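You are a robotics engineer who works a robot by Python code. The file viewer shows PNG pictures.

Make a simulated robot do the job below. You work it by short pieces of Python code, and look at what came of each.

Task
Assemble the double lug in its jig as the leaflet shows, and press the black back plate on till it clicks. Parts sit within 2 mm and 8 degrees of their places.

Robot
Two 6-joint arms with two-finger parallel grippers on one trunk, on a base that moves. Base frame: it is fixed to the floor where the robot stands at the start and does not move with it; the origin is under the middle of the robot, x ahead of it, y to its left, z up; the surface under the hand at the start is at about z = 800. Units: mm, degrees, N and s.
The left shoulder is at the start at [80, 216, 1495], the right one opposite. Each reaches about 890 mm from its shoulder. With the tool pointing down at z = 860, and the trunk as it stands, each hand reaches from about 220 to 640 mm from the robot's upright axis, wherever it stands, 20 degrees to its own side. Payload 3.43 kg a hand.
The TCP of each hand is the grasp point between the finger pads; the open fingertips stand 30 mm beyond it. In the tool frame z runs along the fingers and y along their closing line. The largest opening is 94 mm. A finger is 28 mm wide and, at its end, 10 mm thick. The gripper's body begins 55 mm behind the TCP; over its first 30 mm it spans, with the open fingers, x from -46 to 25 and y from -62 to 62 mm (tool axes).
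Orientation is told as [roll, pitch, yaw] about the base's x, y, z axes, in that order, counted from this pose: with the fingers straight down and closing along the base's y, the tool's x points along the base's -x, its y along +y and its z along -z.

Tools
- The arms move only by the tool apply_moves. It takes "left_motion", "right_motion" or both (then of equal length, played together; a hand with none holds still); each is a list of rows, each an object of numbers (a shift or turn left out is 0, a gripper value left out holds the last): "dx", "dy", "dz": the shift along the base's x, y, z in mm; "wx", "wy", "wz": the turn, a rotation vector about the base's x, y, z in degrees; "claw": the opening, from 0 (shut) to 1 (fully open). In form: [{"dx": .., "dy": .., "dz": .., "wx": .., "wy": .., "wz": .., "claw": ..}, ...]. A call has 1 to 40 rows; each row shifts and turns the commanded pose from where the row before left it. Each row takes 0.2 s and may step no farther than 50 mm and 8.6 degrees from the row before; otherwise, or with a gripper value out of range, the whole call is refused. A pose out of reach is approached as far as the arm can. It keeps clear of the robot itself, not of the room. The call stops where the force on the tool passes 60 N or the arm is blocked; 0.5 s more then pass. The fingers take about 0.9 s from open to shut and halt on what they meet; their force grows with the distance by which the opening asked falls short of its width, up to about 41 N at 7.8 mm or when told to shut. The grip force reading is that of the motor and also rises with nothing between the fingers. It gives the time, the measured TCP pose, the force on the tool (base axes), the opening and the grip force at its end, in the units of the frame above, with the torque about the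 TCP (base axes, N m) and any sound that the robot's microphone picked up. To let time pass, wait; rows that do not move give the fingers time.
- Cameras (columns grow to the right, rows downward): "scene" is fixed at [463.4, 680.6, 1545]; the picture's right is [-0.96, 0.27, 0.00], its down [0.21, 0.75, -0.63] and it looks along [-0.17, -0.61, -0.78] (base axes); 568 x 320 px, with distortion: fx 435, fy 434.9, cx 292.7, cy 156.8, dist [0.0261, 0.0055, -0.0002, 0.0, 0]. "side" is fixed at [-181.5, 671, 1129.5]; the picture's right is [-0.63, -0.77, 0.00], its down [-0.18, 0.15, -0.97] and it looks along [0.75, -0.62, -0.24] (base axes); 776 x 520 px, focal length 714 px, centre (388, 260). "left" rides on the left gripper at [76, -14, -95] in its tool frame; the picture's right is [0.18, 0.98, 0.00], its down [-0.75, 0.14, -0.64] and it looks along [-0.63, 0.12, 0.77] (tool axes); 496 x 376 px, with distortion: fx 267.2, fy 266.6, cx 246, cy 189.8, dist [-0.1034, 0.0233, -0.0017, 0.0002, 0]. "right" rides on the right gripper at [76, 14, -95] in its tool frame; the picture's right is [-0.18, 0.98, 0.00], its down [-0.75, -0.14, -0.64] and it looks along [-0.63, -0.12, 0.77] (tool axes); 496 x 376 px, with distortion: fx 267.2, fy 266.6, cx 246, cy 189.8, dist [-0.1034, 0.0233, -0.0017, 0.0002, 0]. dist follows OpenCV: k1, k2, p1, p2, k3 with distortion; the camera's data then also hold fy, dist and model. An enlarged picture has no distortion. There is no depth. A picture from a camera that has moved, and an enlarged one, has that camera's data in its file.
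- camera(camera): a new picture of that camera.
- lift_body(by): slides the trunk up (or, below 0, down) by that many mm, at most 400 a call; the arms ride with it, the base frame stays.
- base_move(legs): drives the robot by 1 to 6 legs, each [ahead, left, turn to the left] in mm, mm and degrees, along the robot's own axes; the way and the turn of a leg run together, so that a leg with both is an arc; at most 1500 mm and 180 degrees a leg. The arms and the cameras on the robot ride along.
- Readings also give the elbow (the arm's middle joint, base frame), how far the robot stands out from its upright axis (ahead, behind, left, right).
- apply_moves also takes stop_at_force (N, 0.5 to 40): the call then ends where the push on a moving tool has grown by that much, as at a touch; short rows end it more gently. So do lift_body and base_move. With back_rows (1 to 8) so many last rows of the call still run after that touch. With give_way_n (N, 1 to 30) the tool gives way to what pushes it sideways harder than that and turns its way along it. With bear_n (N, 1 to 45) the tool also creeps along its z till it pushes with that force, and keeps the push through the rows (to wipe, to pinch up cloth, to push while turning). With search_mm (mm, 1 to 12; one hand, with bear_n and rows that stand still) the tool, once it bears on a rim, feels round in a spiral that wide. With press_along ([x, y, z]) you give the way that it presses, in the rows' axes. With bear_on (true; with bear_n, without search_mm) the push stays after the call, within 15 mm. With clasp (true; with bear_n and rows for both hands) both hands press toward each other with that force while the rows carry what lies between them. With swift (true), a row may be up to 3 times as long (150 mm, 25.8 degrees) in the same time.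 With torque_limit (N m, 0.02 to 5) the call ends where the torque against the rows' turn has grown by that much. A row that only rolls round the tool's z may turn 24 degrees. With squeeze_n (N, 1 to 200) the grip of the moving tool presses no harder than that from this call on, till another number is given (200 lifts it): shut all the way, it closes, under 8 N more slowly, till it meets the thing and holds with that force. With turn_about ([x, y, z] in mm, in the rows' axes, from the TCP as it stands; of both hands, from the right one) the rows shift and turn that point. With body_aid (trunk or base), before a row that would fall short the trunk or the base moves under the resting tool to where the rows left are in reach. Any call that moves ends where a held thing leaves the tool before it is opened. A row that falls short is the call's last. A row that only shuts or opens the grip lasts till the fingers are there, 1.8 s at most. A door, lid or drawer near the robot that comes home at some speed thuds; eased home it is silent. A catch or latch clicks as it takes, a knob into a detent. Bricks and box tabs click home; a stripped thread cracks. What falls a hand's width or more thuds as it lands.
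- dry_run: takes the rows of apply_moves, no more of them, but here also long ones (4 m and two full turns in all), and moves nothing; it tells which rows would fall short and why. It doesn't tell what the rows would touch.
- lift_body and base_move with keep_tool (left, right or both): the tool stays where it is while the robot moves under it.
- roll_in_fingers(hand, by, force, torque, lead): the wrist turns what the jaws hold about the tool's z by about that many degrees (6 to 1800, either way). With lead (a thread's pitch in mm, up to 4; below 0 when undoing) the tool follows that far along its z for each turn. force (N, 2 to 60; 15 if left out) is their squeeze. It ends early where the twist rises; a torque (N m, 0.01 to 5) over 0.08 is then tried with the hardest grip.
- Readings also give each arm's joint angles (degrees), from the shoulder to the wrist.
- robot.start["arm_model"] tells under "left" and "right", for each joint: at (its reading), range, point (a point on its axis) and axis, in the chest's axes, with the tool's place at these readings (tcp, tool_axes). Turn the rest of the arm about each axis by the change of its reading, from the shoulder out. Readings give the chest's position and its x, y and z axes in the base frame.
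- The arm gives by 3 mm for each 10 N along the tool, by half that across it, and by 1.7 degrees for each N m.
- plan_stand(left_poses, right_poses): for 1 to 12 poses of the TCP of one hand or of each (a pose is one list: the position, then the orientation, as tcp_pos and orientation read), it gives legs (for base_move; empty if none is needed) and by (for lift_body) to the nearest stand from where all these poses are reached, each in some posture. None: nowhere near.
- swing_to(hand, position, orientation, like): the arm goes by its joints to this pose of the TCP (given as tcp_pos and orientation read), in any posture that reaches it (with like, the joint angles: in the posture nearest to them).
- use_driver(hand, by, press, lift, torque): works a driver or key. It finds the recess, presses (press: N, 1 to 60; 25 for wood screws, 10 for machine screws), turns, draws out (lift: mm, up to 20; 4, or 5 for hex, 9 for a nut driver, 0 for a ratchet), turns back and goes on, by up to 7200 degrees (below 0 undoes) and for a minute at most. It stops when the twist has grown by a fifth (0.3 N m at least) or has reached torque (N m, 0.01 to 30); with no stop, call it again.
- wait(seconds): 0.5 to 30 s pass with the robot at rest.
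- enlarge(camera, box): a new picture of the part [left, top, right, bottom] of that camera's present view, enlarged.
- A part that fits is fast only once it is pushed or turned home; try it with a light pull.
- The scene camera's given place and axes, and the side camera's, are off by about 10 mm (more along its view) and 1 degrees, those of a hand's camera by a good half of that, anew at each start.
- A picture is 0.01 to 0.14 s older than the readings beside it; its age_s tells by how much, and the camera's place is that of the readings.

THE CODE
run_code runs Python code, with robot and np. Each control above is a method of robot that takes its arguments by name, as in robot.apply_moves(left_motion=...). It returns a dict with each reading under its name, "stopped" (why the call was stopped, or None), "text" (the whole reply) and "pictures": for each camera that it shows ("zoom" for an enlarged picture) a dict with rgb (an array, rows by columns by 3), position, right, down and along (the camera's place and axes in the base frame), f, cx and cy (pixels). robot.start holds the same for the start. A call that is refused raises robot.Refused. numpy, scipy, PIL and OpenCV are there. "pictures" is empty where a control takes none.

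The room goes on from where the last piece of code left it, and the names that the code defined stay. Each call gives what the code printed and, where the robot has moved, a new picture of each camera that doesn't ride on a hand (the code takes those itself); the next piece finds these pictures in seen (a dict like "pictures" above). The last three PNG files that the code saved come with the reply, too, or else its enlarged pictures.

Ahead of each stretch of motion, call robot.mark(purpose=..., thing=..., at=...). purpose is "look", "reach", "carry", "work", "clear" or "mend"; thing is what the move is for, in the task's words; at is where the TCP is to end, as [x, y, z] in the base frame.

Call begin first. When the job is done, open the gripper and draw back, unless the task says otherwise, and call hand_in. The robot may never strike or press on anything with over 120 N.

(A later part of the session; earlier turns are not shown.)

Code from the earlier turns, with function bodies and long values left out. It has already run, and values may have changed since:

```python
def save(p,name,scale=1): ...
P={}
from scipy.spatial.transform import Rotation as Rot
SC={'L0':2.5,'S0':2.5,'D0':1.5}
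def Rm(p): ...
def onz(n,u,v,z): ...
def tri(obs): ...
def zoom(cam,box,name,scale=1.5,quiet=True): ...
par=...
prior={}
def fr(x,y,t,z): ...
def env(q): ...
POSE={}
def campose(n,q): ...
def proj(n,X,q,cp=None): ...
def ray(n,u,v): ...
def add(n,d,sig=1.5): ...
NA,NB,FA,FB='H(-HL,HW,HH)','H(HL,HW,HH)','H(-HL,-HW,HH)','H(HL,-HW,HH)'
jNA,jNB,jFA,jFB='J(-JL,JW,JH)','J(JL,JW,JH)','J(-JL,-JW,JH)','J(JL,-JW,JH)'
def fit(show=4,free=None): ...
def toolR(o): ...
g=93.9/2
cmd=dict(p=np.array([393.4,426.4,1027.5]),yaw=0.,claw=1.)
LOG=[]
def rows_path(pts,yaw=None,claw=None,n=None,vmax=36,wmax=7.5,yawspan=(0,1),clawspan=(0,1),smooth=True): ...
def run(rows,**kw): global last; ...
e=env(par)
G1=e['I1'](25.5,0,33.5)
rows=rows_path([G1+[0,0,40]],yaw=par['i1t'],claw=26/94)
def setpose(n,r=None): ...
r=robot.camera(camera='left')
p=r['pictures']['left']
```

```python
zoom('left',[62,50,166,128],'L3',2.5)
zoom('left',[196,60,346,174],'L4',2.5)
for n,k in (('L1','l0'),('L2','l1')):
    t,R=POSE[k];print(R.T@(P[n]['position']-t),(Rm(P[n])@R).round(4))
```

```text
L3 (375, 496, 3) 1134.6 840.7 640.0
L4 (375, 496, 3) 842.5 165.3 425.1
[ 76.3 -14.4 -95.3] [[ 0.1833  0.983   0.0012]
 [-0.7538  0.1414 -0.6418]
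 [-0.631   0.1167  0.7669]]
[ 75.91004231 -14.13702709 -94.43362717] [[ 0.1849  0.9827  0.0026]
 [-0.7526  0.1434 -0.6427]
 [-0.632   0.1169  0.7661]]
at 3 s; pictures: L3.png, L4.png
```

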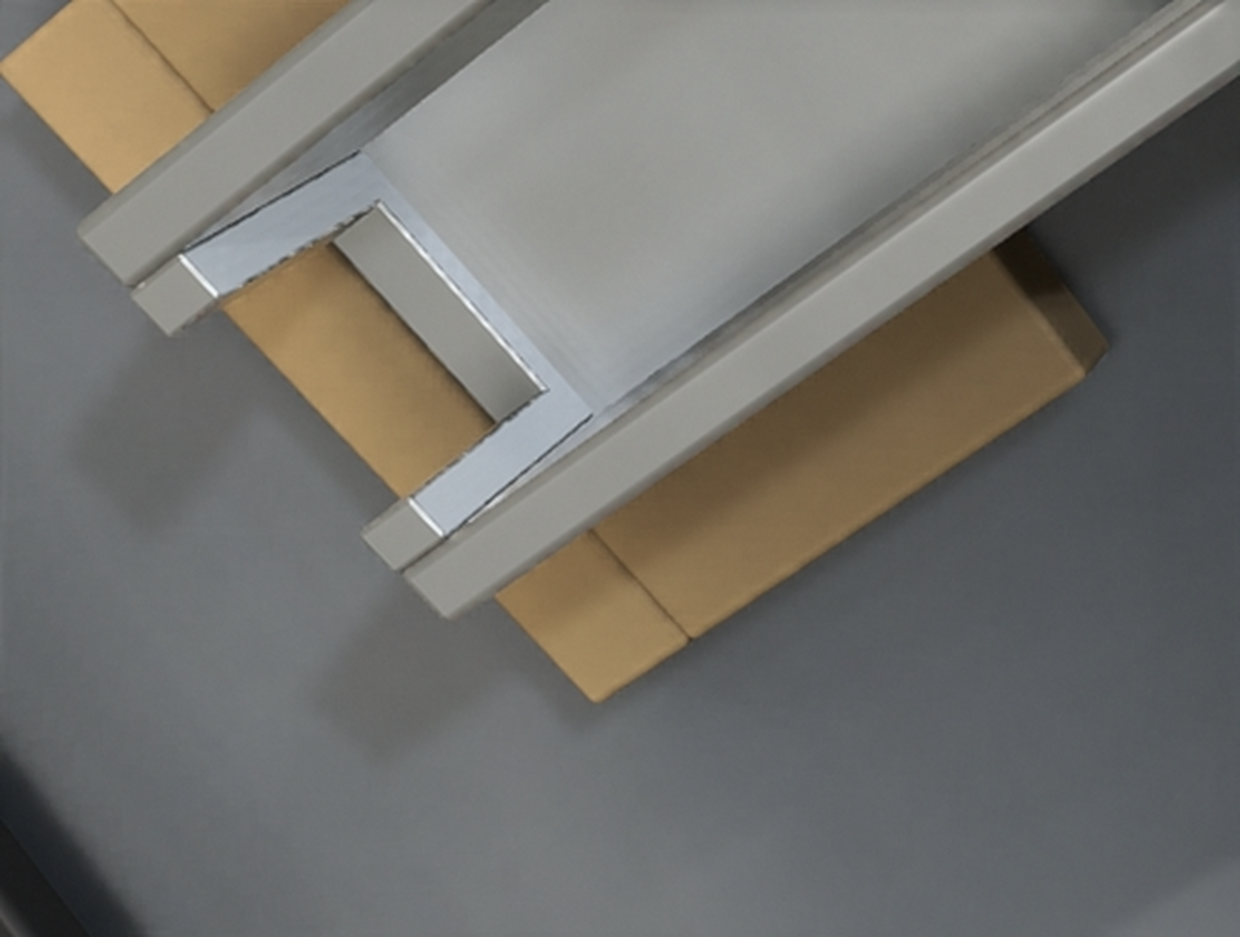

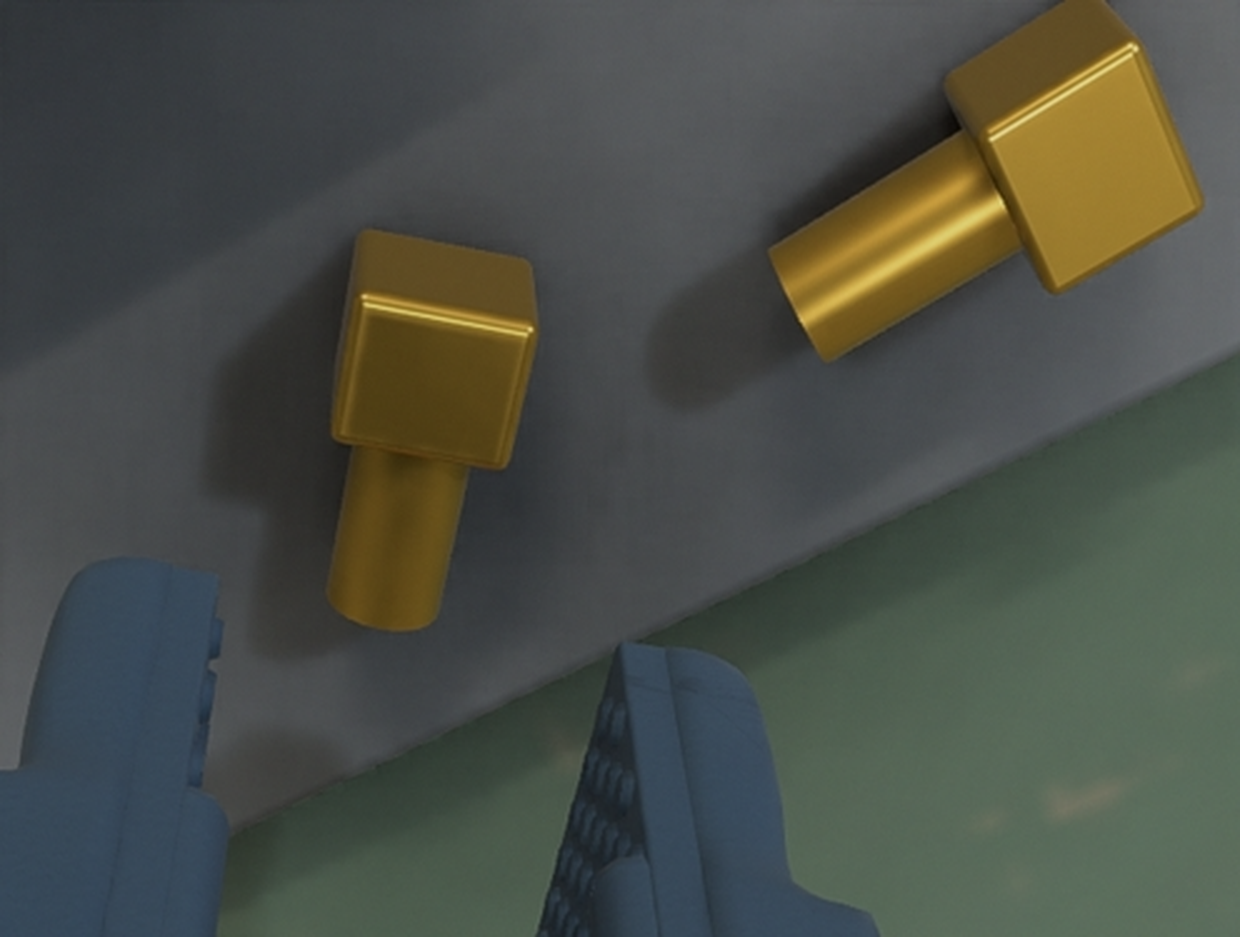

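```python
HE=np.array([[0.184,0.9829,0.0015],[-0.7532,0.1422,-0.6422],[-0.6315,0.1168,0.7665]]);U,_,Vt=np.linalg.svd(HE);HE=U@Vt
for n,k in dict(L0='l0',L1='l0',L2='l1',L3='l1',L4='l1').items(): P[n]['pose']=k
def regpose(k,gap):
    for i in range(6): par[f'{k}_{i}']=0.;prior[f'{k}_{i}']=(0,.5 if i<3 else .15)
    par[f'{k}g']=gap/2;prior[f'{k}g']=(gap/2,.15)
regpose('l0',94);regpose('l1',26.8)
def tool(k,q):
    t,R=POSE[k]
    return t+np.array([q[f'{k}_{i}'] for i in range(3)]),Rot.from_rotvec([q[f'{k}_{i}'] for i in (3,4,5)],degrees=True).as_matrix()@R
_env=env
def env(q):
    e=_env(q);TT={k:tool(k,q) for k in POSE if k+'_0' in q}
    e['T']=lambda n,x,y,z: TT[n][0]+TT[n][1]@np.array([x,y,z]);e['TT']=TT
    return e
def campose(n,q):
    p=P[n];c=p['cam']
    if c=='left':
        t,Rt=tool(p['pose'],q);o=t+Rt@np.array([76,-14,-95.]);R=HE@Rt.T
    else:
        R=Rm(p);U,_,Vt=np.linalg.svd(R);R=U@Vt;o=np.array(p['position'],float)
    o=o+np.array([q[c+'0'],q[c+'1'],q[c+'2']])@R
    return o,Rot.from_rotvec([q[c+'3'],q[c+'4'],q[c+'5']],degrees=True).as_matrix()@R
par.update(IW=7.5,SW=5.3,IL=46,FZ=3,SZ=5)
def fg(k,sx,sy): return f"T('{k}',{sx}*fw,{sy}*({k}g+fo),ft)"
add('L3',{NA:(74,233),FA:(447,622),jNA:(-2,68),jFA:(595,705),'J(-JE,-JW,JH)':(1087,373),'J(-JE,-JW,0)':(1110,345),
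 'H(-HL,SW,HH)':(169,338),'H(-HL,-SW,HH)':(359,533),'H(-HL,IW,HH)':(128,290),'H(-HL,-IW,HH)':(399,573),'H(-IL,IW,HH)':(181,253),'H(-IL,-IW,HH)':(445,538),
 'H(-IL,SW,HH)':(220,297),'H(-IL,-SW,HH)':(409,496),'H(-IL,SW,SZ)':(380,203),'H(-IL,-SW,SZ)':(547,391),'H(-IL,IW,FZ)':(362,150),'H(-IL,-IW,FZ)':(595,414)},2)
add('L4',{fg('l1',1,-1):(220,574),fg('l1',1,1):(620,642),'I1(-cl,-cw,0)':(360,227),'I1(-cl,cw,0)':(531,258),'I1(cl,-cw,ch)':(331,441),'I1(cl,cw,ch)':(508,473),'I1(-cl,-cw,ch)':(359,292),'I1(-cl,cw,ch)':(541,325),
 'I2(cl,-cw,0)':(942,78),'I2(cl,cw,ch)':(1055,298),'I2(-cl,cw,ch)':(1208,207),'I2(-cl,-cw,ch)':(1139,39),'I2(cl,-cw,ch)':(982,134),'I2(pe,0,ph)':(797,306),'I1(pe,0,ph)':(384,604)},3)
add('L2',{'J(-JE,JW,JH)':(172,70),'J(JE,-JW,JH)':(521,171),jFB:(726,35),'PL(bx,0,bh)':(61,614),'PL(pl,-pw,pT)':(108,675),
 "T('l1',kx,-k2,kz)":(171,858),"T('l1',kx,-k1,kz)":(402,882)},1.5)
add('D4',{fg('l1',1,-1):(845,319),fg('l1',1,1):(626,326)},1.5)
add('S5',{fg('l1',1,-1):(703,215),"T('l1',kx,k2,kz)":(477,197),"T('l1',kx,k1,kz)":(548,66),jNB:(1419,463)},2)
fit(4)
e=env(par);print(e['I1'](25.5,0,33.5),tool('l1',par))
```

```text
rms 0.6300646924847567
z0=808.53(0.57), hx=439.71(0.49), hy=224.20(0.49), ht=96.02(0.13), HL=49.69(0.15), HW=10.70(0.05), HH=22.17(0.15), JL=58.31(0.17), JW=19.36(0.06), JH=5.04(0.12), JE=20.05(0.08), jx=-0.02(0.05), jy=0.06(0.10), i1x=496.41(0.49), i1y=253.21(0.47), i1t=-33.72(0.32), i2x=500.52(0.48), i2y=301.70(0.44), i2t=-79.63(0.35), cl=5.68(0.05), cw=6.69(0.05), ch=13.54(0.12), pe=22.07(0.15), ph=6.73(0.30), sx=434.72(0.47), sy=331.33(0.41), st=-5.99(0.18), sl=32.69(0.12), sw=6.64(0.07), sh=13.25(0.17), px=467.61(0.64), py=116.10(0.73), pt=-10.42(0.19), pl=49.71(0.18), pw=10.63(0.11), pT=8.26(0.24), pB=3.99(0.26), bx=24.85(0.18), bh=17.70(0.26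), scene0=-7.99(2.15), scene1=-0.79(1.75), scene2=-17.62(2.05), scene3=-0.11(0.11), scene4=-0.18(0.15), scene5=0.21(0.13), side0=-1.00(1.81), side1=0.86(1.05), side2=-5.48(2.03), side3=0.03(0.07), side4=-0.15(0.13), side5=0.06(0.07), left0=2.83(0.18), left1=-0.62(0.44), left2=-11.73(0.51), left3=0.53(0.13), left4=0.38(0.09), left5=-0.02(0.09), right0=-4.41(1.70), right1=-0.54(2.60), right2=-7.65(2.38), right3=-0.31(0.37), right4=-0.35(0.27), right5=0.21(0.30), fw=13.53(0.16), fo=0.87(0.14), ft=30.04(0.30), kx=24.03(0.33), kz=-64.07(0.43), k1=21.58(0.11), k2=39.33(0.16), l0_0=0.24(0.46), l0_1=-0.10(0.45), l0_2=-0.02(0.42), l0_3=0.06(0.08), l0_4=-0.01(0.12), l0_5=-0.01(0.10), l0g=47.00(0.15), l1_0=-0.20(0.45), l1_1=0.11(0.45), l1_2=-0.05(0.42), l1_3=-0.17(0.12), l1_4=0.06(0.12), l1_5=0.07(0.11), l1g=13.44(0.12), IW=7.75(0.04), SW=5.45(0.04), IL=46.05(0.16), FZ=3.58(0.24), SZ=5.72(0.24)
R1 I1(cl,-cw,ch) [-5.7 -0.9]
L4 I1(cl,cw,ch) [-2.5 -3.1]
[517.62166402 239.05257228 842.02634368] (array([514.79855474, 241.60950708, 871.24594576]), array([[-0.83259783,  0.55386148,  0.00428037],
       [ 0.55387246,  0.83259923,  0.00195345],
       [-0.00248189,  0.00399721, -0.99998893]]))
at 3 s; pictures: none, as the robot has not moved
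```

```python
G1=e['I1'](25.8,0,33.0)
off=(cmd['p']-tool('l1',par)[0])*0.7;print(off)
robot.mark(purpose='reach',thing='first brass insert',at=G1.round(1).tolist())
r=run(rows_path([G1+off+[0,0,16],G1+off],yaw=par['i1t'],n=5))
r=run([dict(claw=0)],squeeze_n=20)
setpose('l2');regpose('l2',r['left_finger_gap'])
def hz(box,name,k,scale=2.5):
    zoom('left',box,name,scale);P[name]['pose']=k
hz([196,70,316,161],'L5','l2')
zoom('side',[235,310,364,396],'D5',1.5)
zoom('scene',[170,205,264,258],'S6',2.5)
```

```text
[ 0.23598964 -0.15386786  0.40537344]
cmd [518.11 238.73 841.93] -33.72 stopped None
time: 4.1
left_tcp_pos: [519.6, 240.0, 841.5]
left_orientation: [0.4, -0.1, -33.6]
left_ft_force: [0.0, -0.1, 0.0]
left_wrist_torque: [-0.02, -0.01, 0.0]
left_finger_gap: 26.8
left_grip_force: 0.1
left_joint angles: [3.1, 16.7, 0.0, 59.4, -0.1, -75.8, -36.7]
left joints allow a turn about the tool's z of: [130.0, -210.0]
robot x, y, heading: [0.4, -1.4, -0.0]
chest position: [0.3, 0.0, 1496.0]
cmd [518.11 238.73 841.93] -33.72 stopped None
time: 5.7
left_tcp_pos: [519.4, 240.5, 841.8]
left_orientation: [0.3, -0.1, -33.6]
left_ft_force: [0.2, 0.2, -0.3]
left_mean force: [0.03, -0.19, 0.15]
left_wrist_torque: [0.04, 0.03, -0.01]
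left_finger_gap: 8.1
left_grip_force: 24.7
left_joint angles: [3.2, 16.7, 0.0, 59.5, -0.1, -76.0, -36.8]
left joints allow a turn about the tool's z of: [130.0, -210.0]
robot x, y, heading: [0.4, -1.4, -0.0]
chest position: [0.3, 0.0, 1495.9]
L5 (375, 496, 3) 1063.7 206.8 490.2
D5 (520, 776, 3) 4297.1 920.4 -299.4
S6 (319, 568, 3) 2618.0 738.5 -289.4
at 6 s; pictures: scene, side, L5.png, D5.png, S6.png
```

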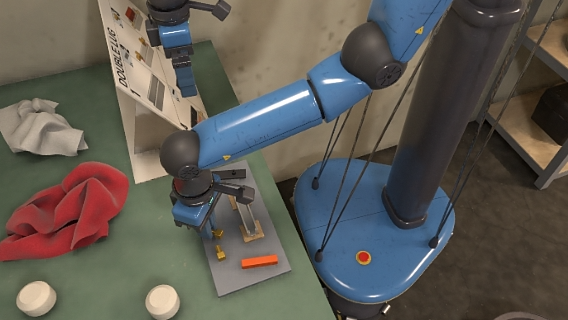

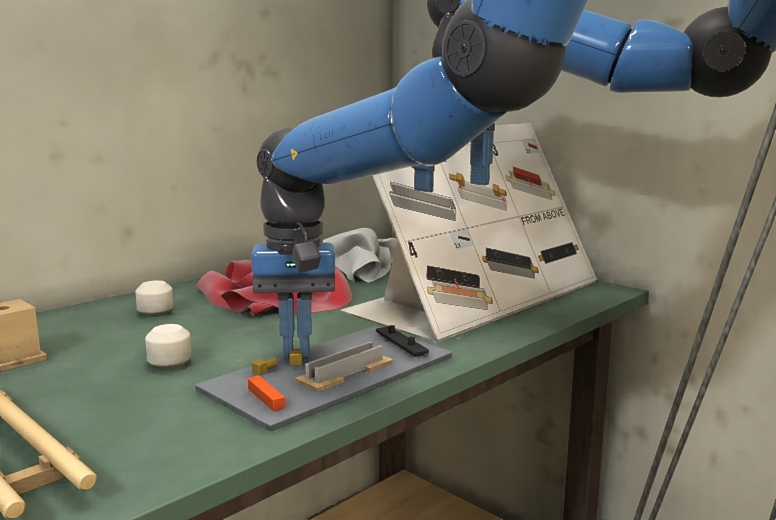

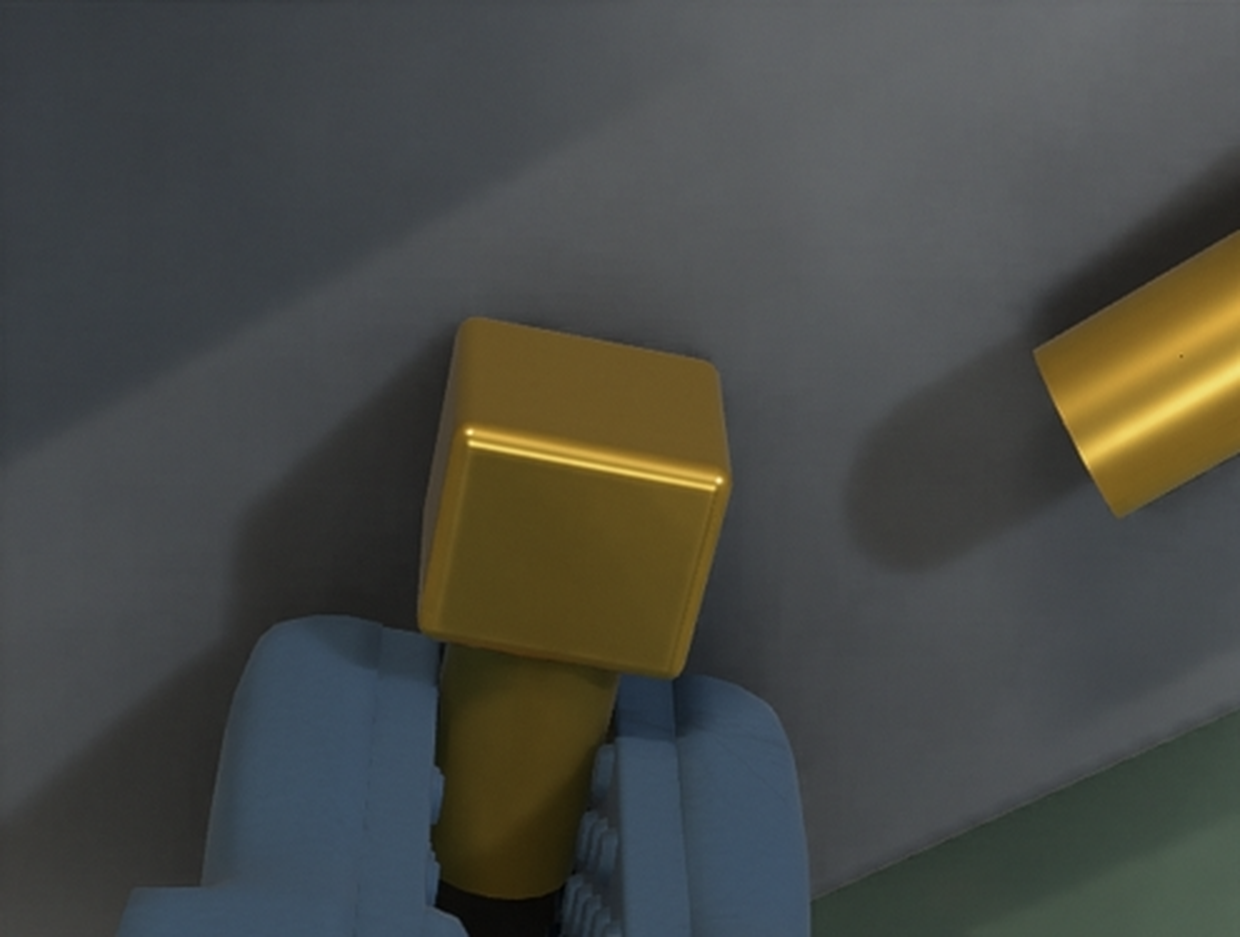

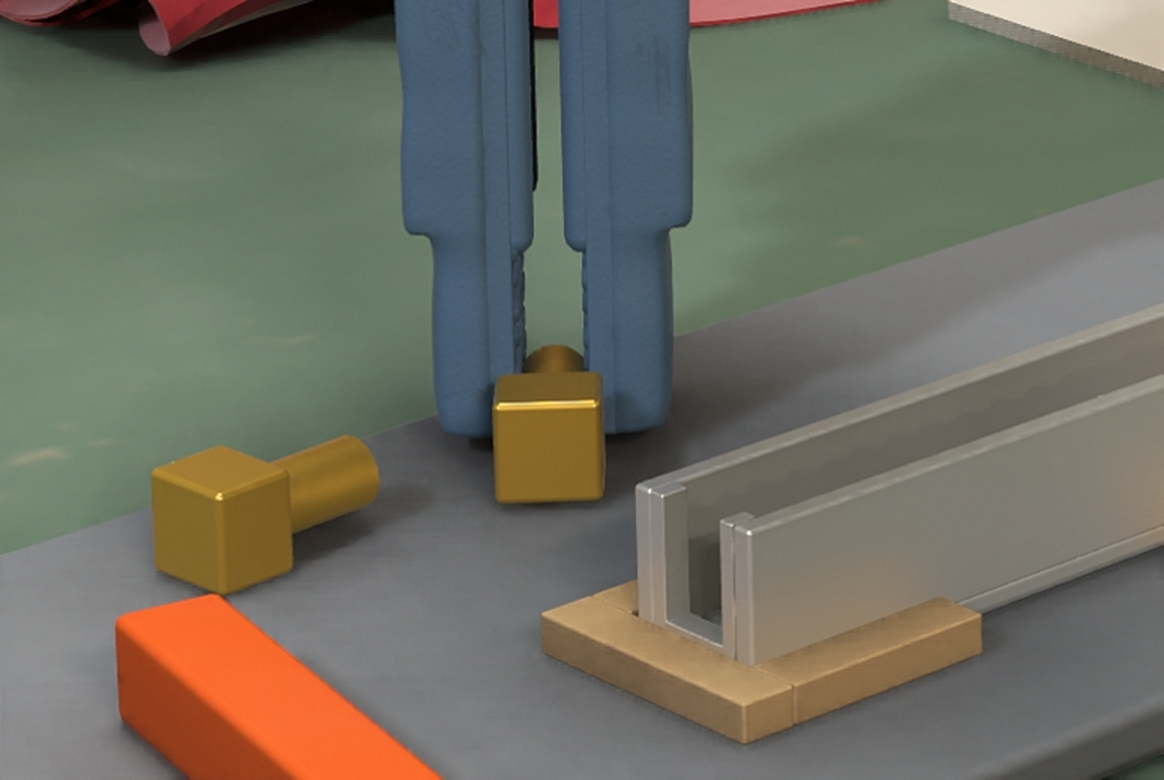

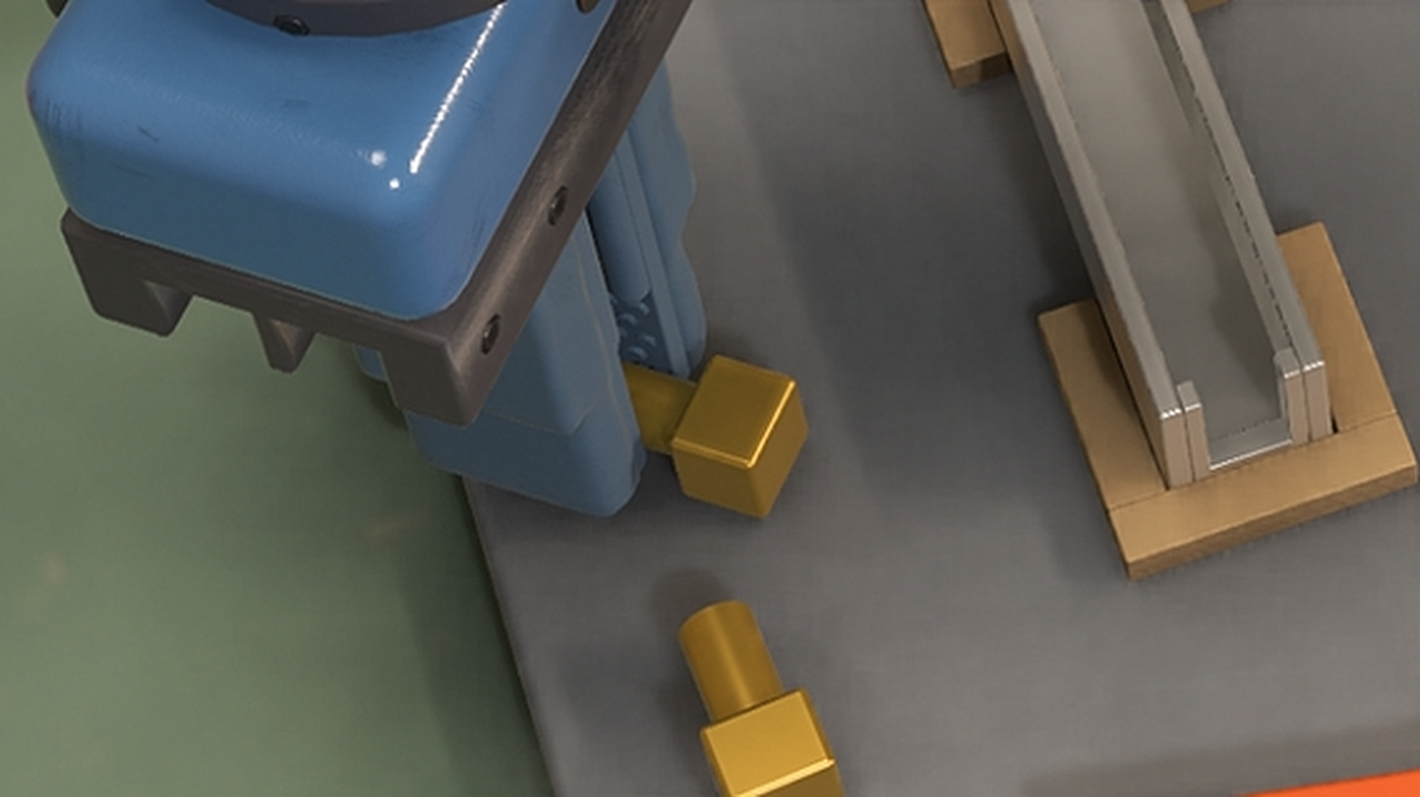

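```python
_env2=env
def env(q):
    e=_env2(q)
    def C(c,k,a,b,h):
        v=Rot.from_rotvec([q[c+'a'],q[c+'b'],q[c+'c']],degrees=True).apply([-a,b,-h])+[q[c+'x'],q[c+'y'],q[c+'z']]
        return e['T'](k,*v)
    e['C']=C
    return e
def regheld(c,x,y,z,s=1.5):
    par.update({c+'x':x,c+'y':y,c+'z':z,c+'a':0.,c+'b':0.,c+'c':0.})
    prior.update({c+'a':(0,s),c+'b':(0,s),c+'c':(0,s),c+'x':(x,3),c+'y':(y,1),c+'z':(z,3)})
regheld('c1',25.8,0,26.3)
def cu(c,k,a,b,h): return f"C('{c}','{k}',{a}*cl,{b}*cw,{h}*ch/2)"
add('L5',{cu('c1','l2',-1,-1,-1):(463,314),cu('c1','l2',-1,1,-1):(718,360),cu('c1','l2',-1,-1,1):(461,428),cu('c1','l2',-1,1,1):(735,481),cu('c1','l2',1,-1,1):(417,636),cu('c1','l2',1,1,1):(683,683),'I2(pe,0,ph)':(1076,434)},3)
add('D5',{cu('c1','l2',-1,1,1):(493,405),cu('c1','l2',-1,-1,1):(602,402),cu('c1','l2',-1,1,-1):(496,503),cu('c1','l2',-1,-1,-1):(603,500),cu('c1','l2',1,1,1):(496,373),cu('c1','l2',1,-1,1):(601,370)},2)
add('S6',{cu('c1','l2',1,-1,1):(715,354),cu('c1','l2',-1,-1,1):(796,377),cu('c1','l2',-1,1,1):(752,467),cu('c1','l2',1,1,1):(670,442),cu('c1','l2',-1,1,-1):(765,520),"T('l2',kx,k2,kz)":(490,334),"T('l2',kx,k1,kz)":(558,205)},2)
add('S5',{'I1(cl,-cw,ch)':(720,343),'I1(-cl,-cw,ch)':(801,366),'I1(-cl,cw,ch)':(756,456),'I1(cl,cw,ch)':(675,431),'I1(-cl,cw,0)':(769,509)},2)
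def vfit(*a,**k):
    import io,contextlib
    b=io.StringIO()
    with contextlib.redirect_stdout(b): fit(*a,**k)
    L=b.getvalue().split('\n');print(L[0]);print('\n'.join(L[2:]));return {s.split('=')[0]:s for s in L[1].split(', ')}
def show(d,*pre): print(', '.join(v for k,v in d.items() if k.startswith(pre)))
d=vfit(5);show(d,'c','h','z0','l2','H','I')
e=env(par)
def toH(X):
    c,s=np.cos(np.radians(par['ht'])),np.sin(np.radians(par['ht']));v=np.asarray(X)-[par['hx'],par['hy'],par['z0']]
    return np.array([c*v[0]+s*v[1],-s*v[0]+c*v[1],v[2]])
uc=par['IL']-0.9-par['cl']
A=e['H'](-uc-par['c1x'],par['c1y'],par['FZ']+par['ch']/2+par['c1z']);print(uc,A)
```

```text
rms 0.6268406855000882
R1 I1(cl,-cw,ch) [-5.6 -1.3]

z0=808.70(0.52), hx=440.22(0.45), hy=224.02(0.40), ht=96.05(0.13), HL=49.71(0.14), HW=10.70(0.05), HH=22.18(0.15), cl=5.67(0.04), cw=6.75(0.04), ch=13.60(0.11), IW=7.76(0.04), IL=46.06(0.15), l2_0=-0.87(0.42), l2_1=0.23(0.35), l2_2=-0.44(0.43), l2_3=0.04(0.13), l2_4=-0.01(0.13), l2_5=0.01(0.14), l2g=4.05(0.15), c1x=25.34(0.27), c1y=0.10(0.10), c1z=25.01(0.52), c1a=0.35(0.46), c1b=0.59(0.54), c1c=0.46(0.44)
39.49584654287247 [446.9564704  159.53655566 844.09572679]
at 6 s; pictures: none, as the robot has not moved
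```

```python
robot.mark(purpose='carry',thing='first brass insert',at=A.round(1).tolist())
p0=cmd['p'].copy()
r=run(rows_path([[p0[0],p0[1],890],[A[0],A[1],895],[A[0],A[1],868]],yaw=par['ht']-180,vmax=24,yawspan=(.12,.85)))
setpose('l3');regpose('l3',r['left_finger_gap'])
hz([186,40,336,154],'L6','l3')
zoom('side',[320,290,449,376],'D6',1.5)
zoom('scene',[185,165,279,218],'S7',2.5)
```

```text
cmd [446.96 159.54 868.  ] -83.95 stopped stopped in row 6 (left hand): the held thing left the tool; the commanded pose is now the measured one
time: 7.4
left_tcp_pos: [505.8, 225.6, 888.9]
left_orientation: [0.0, -0.1, -50.5]
left_ft_force: [-0.6, 0.8, 0.8]
left_wrist_torque: [0.0, -0.04, 0.01]
left_finger_gap: 0.0
left_grip_force: 18.8
left_joint angles: [1.3, 11.7, 0.0, 75.5, 0.0, -87.1, -51.8]
left joints allow a turn about the tool's z of: [120.0, -220.0]
robot x, y, heading: [0.4, -1.4, -0.0]
chest position: [0.7, 0.3, 1495.9]
stopped in row 6 (left hand): the held thing left the tool; the commanded pose is now the measured one
L6 (375, 496, 3) 833.0 198.8 487.2
D6 (520, 776, 3) 4297.1 409.1 -179.1
S7 (319, 568, 3) 2622.1 649.2 -49.7
at 7 s; pictures: scene, side, L6.png, D6.png, S7.png
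```

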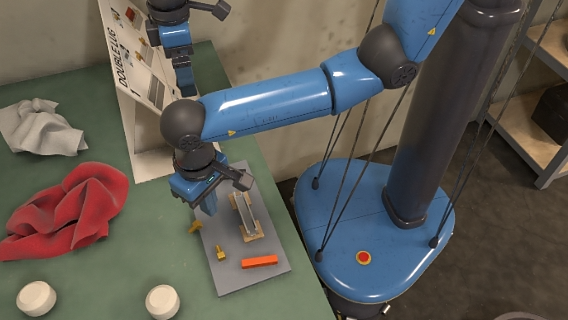

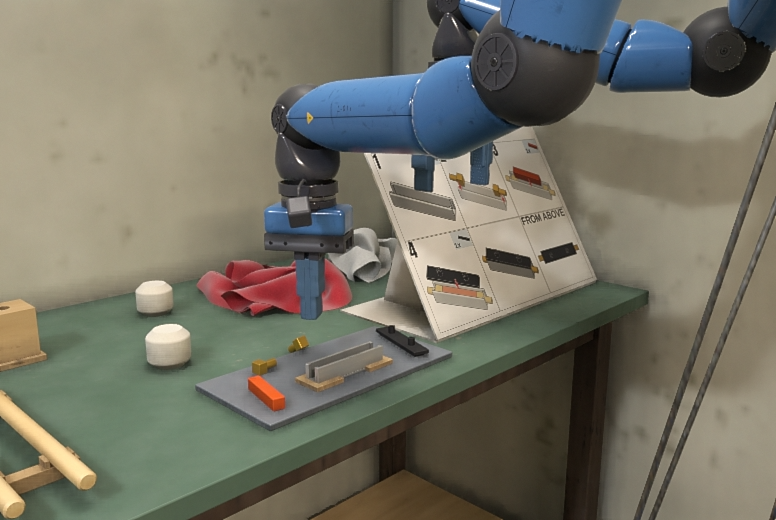

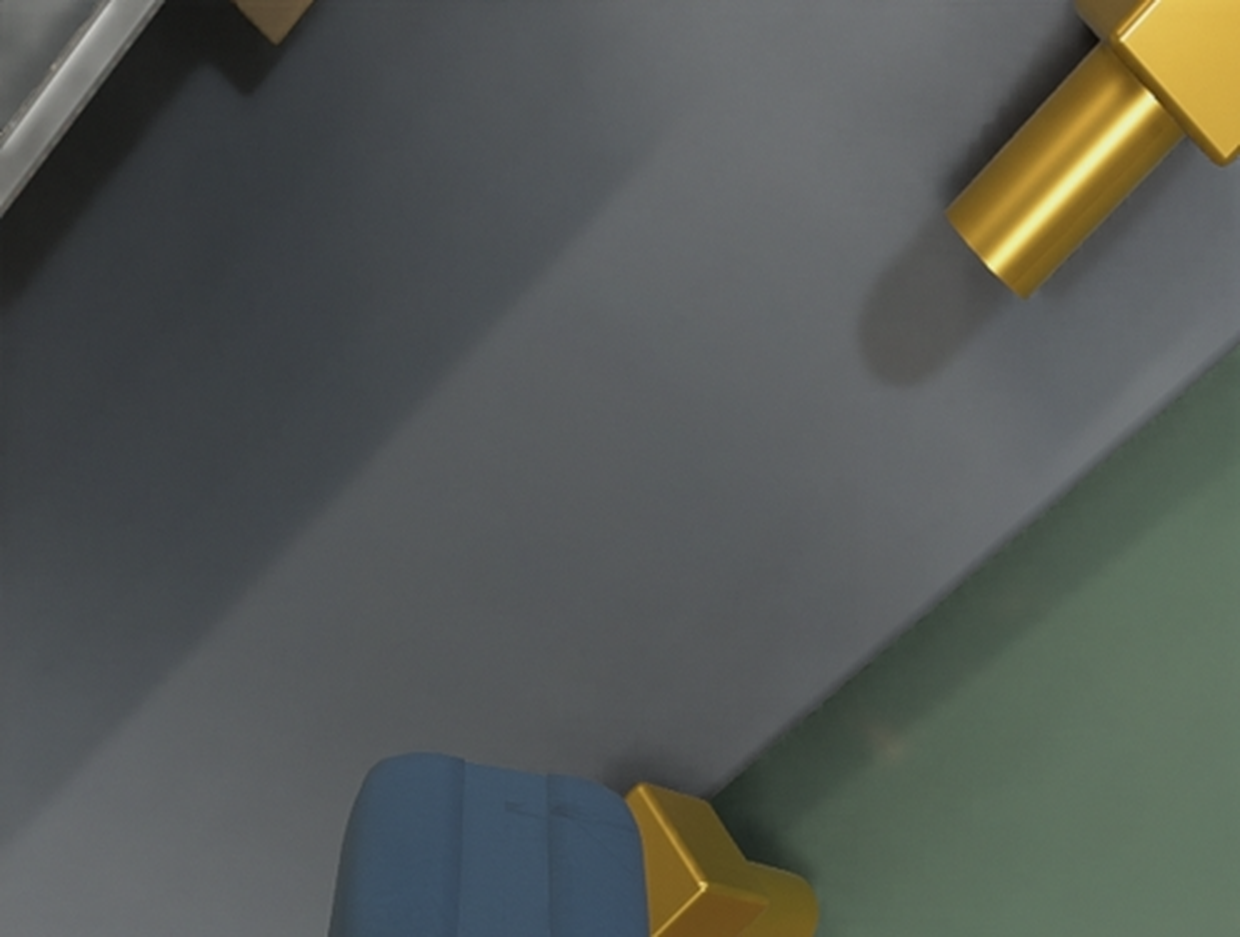

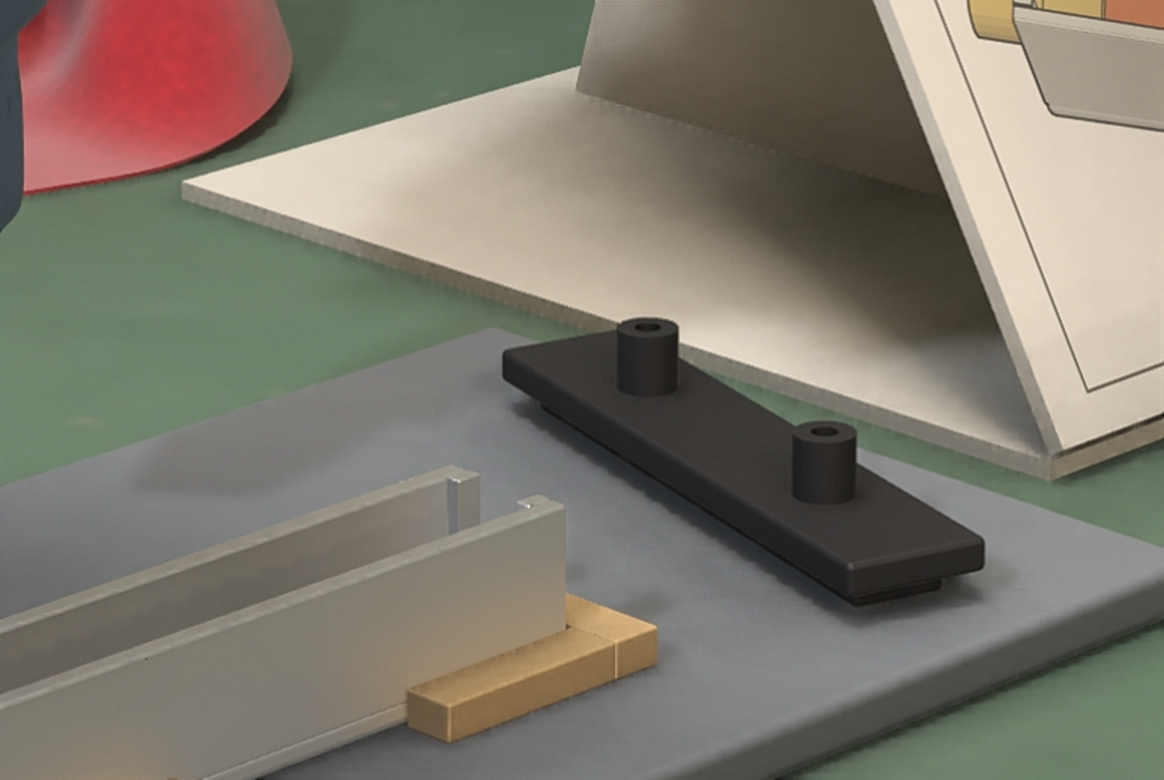

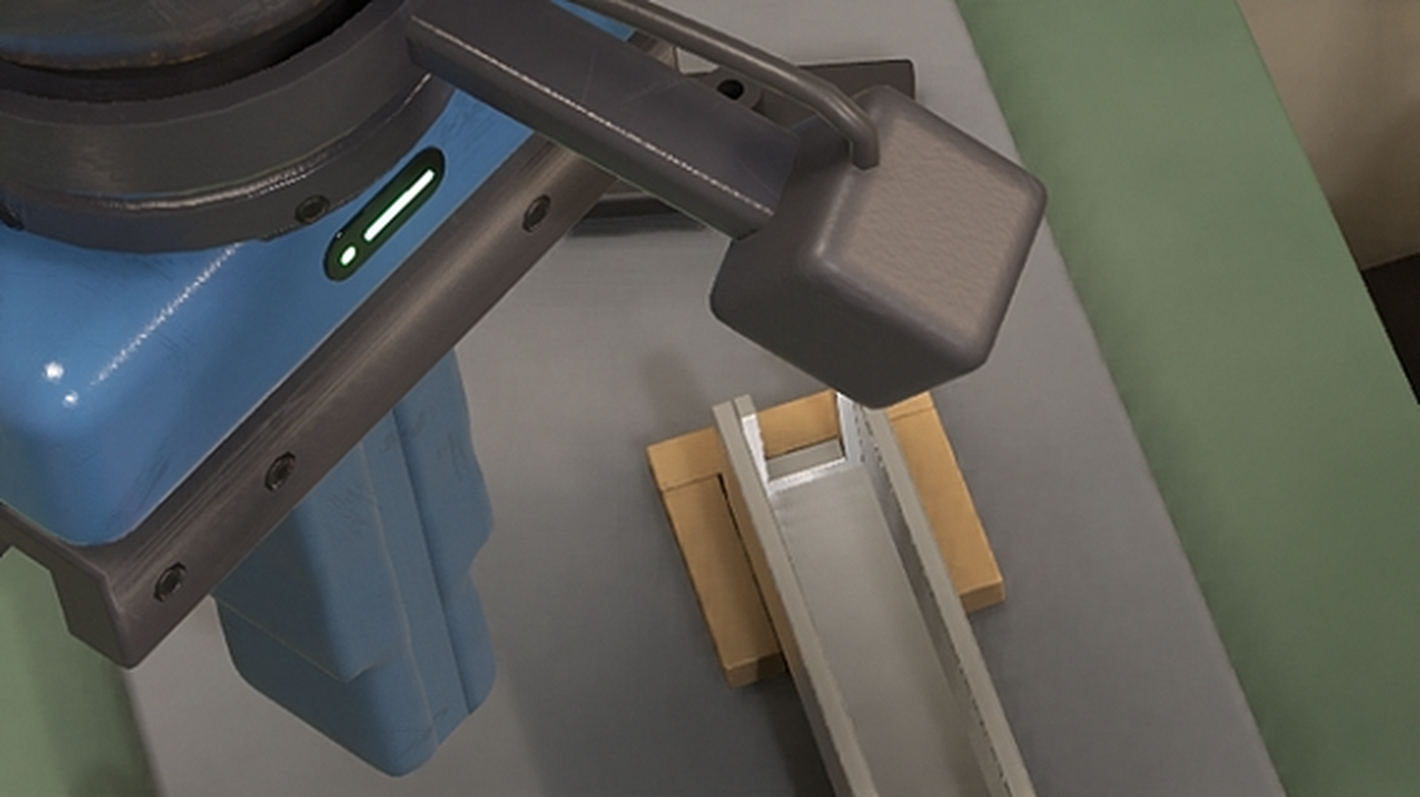

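```python
cmd['p']=np.array(last['left_tcp_pos']);cmd['yaw']=last['left_orientation'][2]
hz([216,110,326,193],'L7','l3')
zoom('side',[235,305,364,391],'D7',1.5)
zoom('scene',[160,205,254,258],'S8',2.5)
```

```text
L7 (375, 496, 3) 1185.6 134.5 360.6
D7 (520, 776, 3) 4297.1 920.4 -269.4
S8 (319, 568, 3) 2618.0 798.4 -289.4
at 7 s; pictures: L7.png, D7.png, S8.png
```

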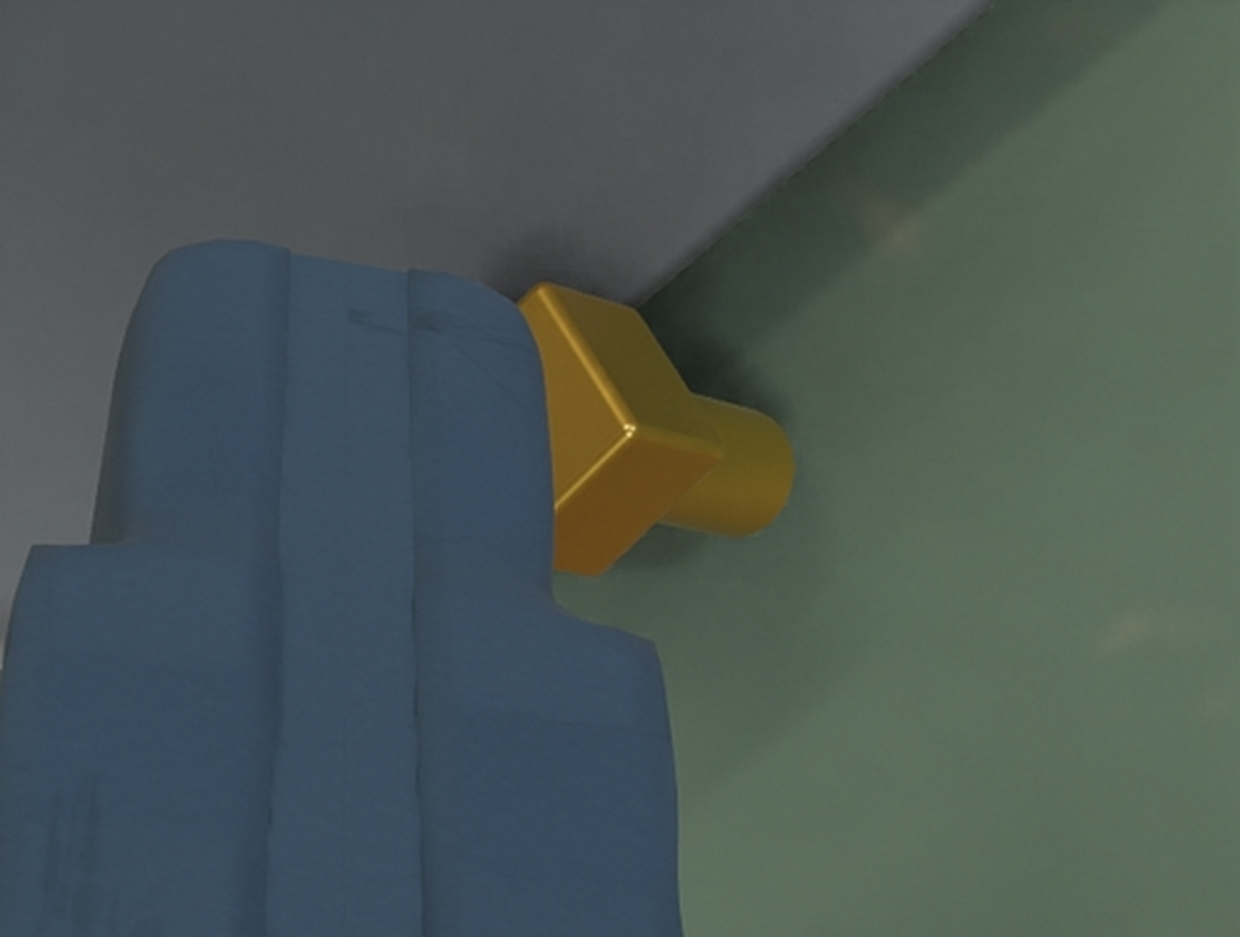

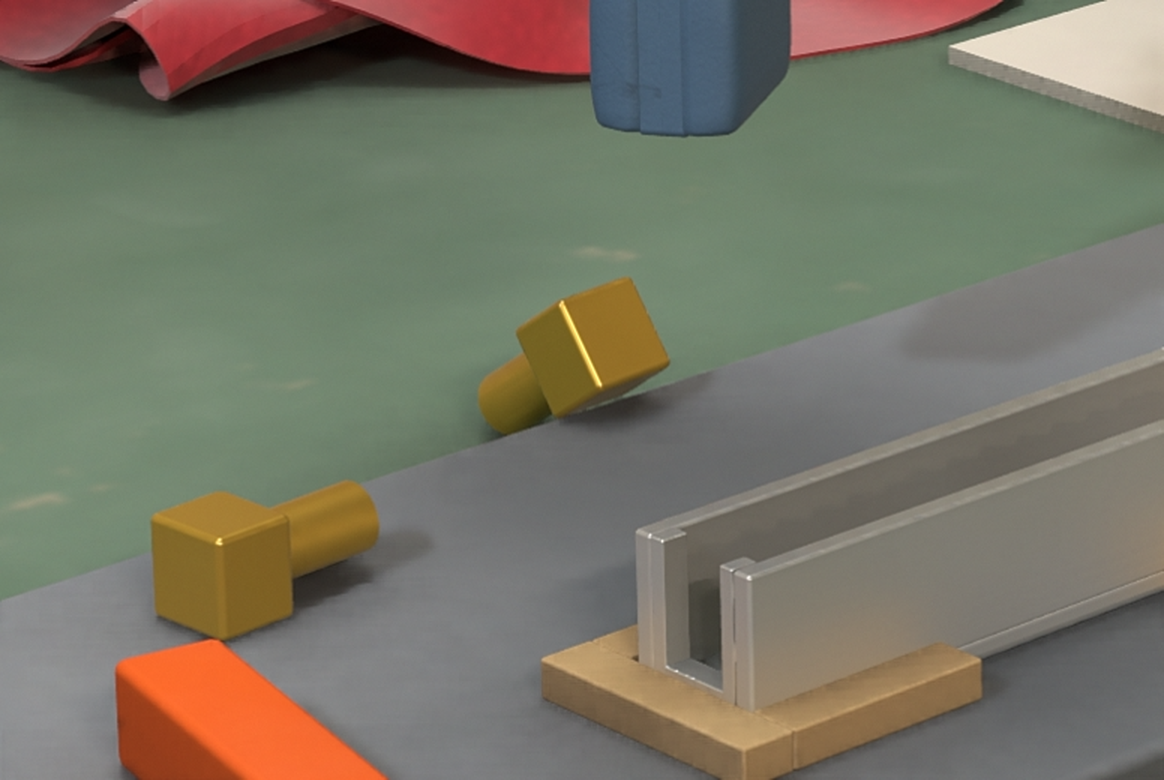

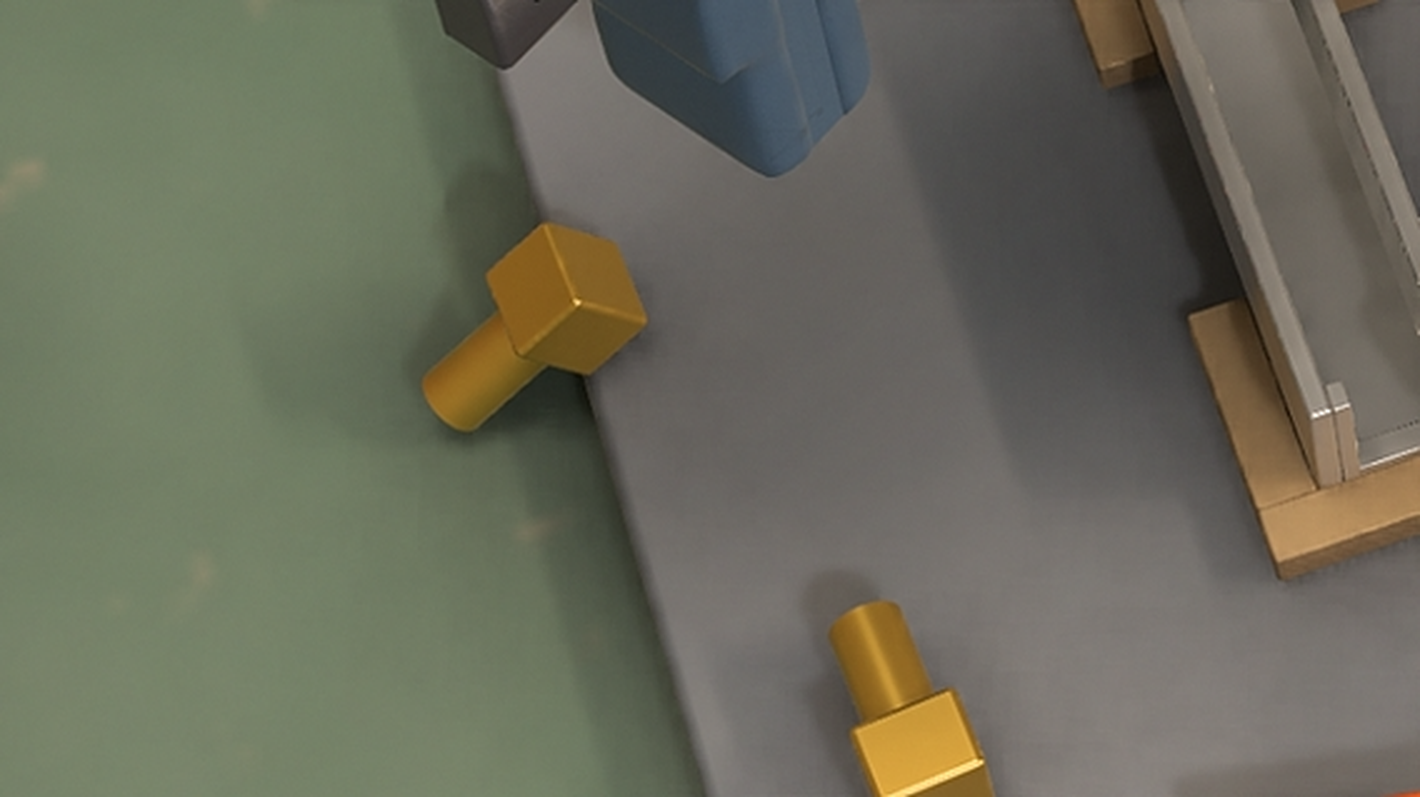

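```python
zoom('right',[396,20,496,96],'R2',2.5)
hz([40,0,440,303],'L8','l3')
```

```text
R2 (375, 496, 3) 1088.1 -638.1 771.5
L8 (375, 496, 3) 300.8 256.1 236.0
at 7 s; pictures: R2.png, L8.png
```

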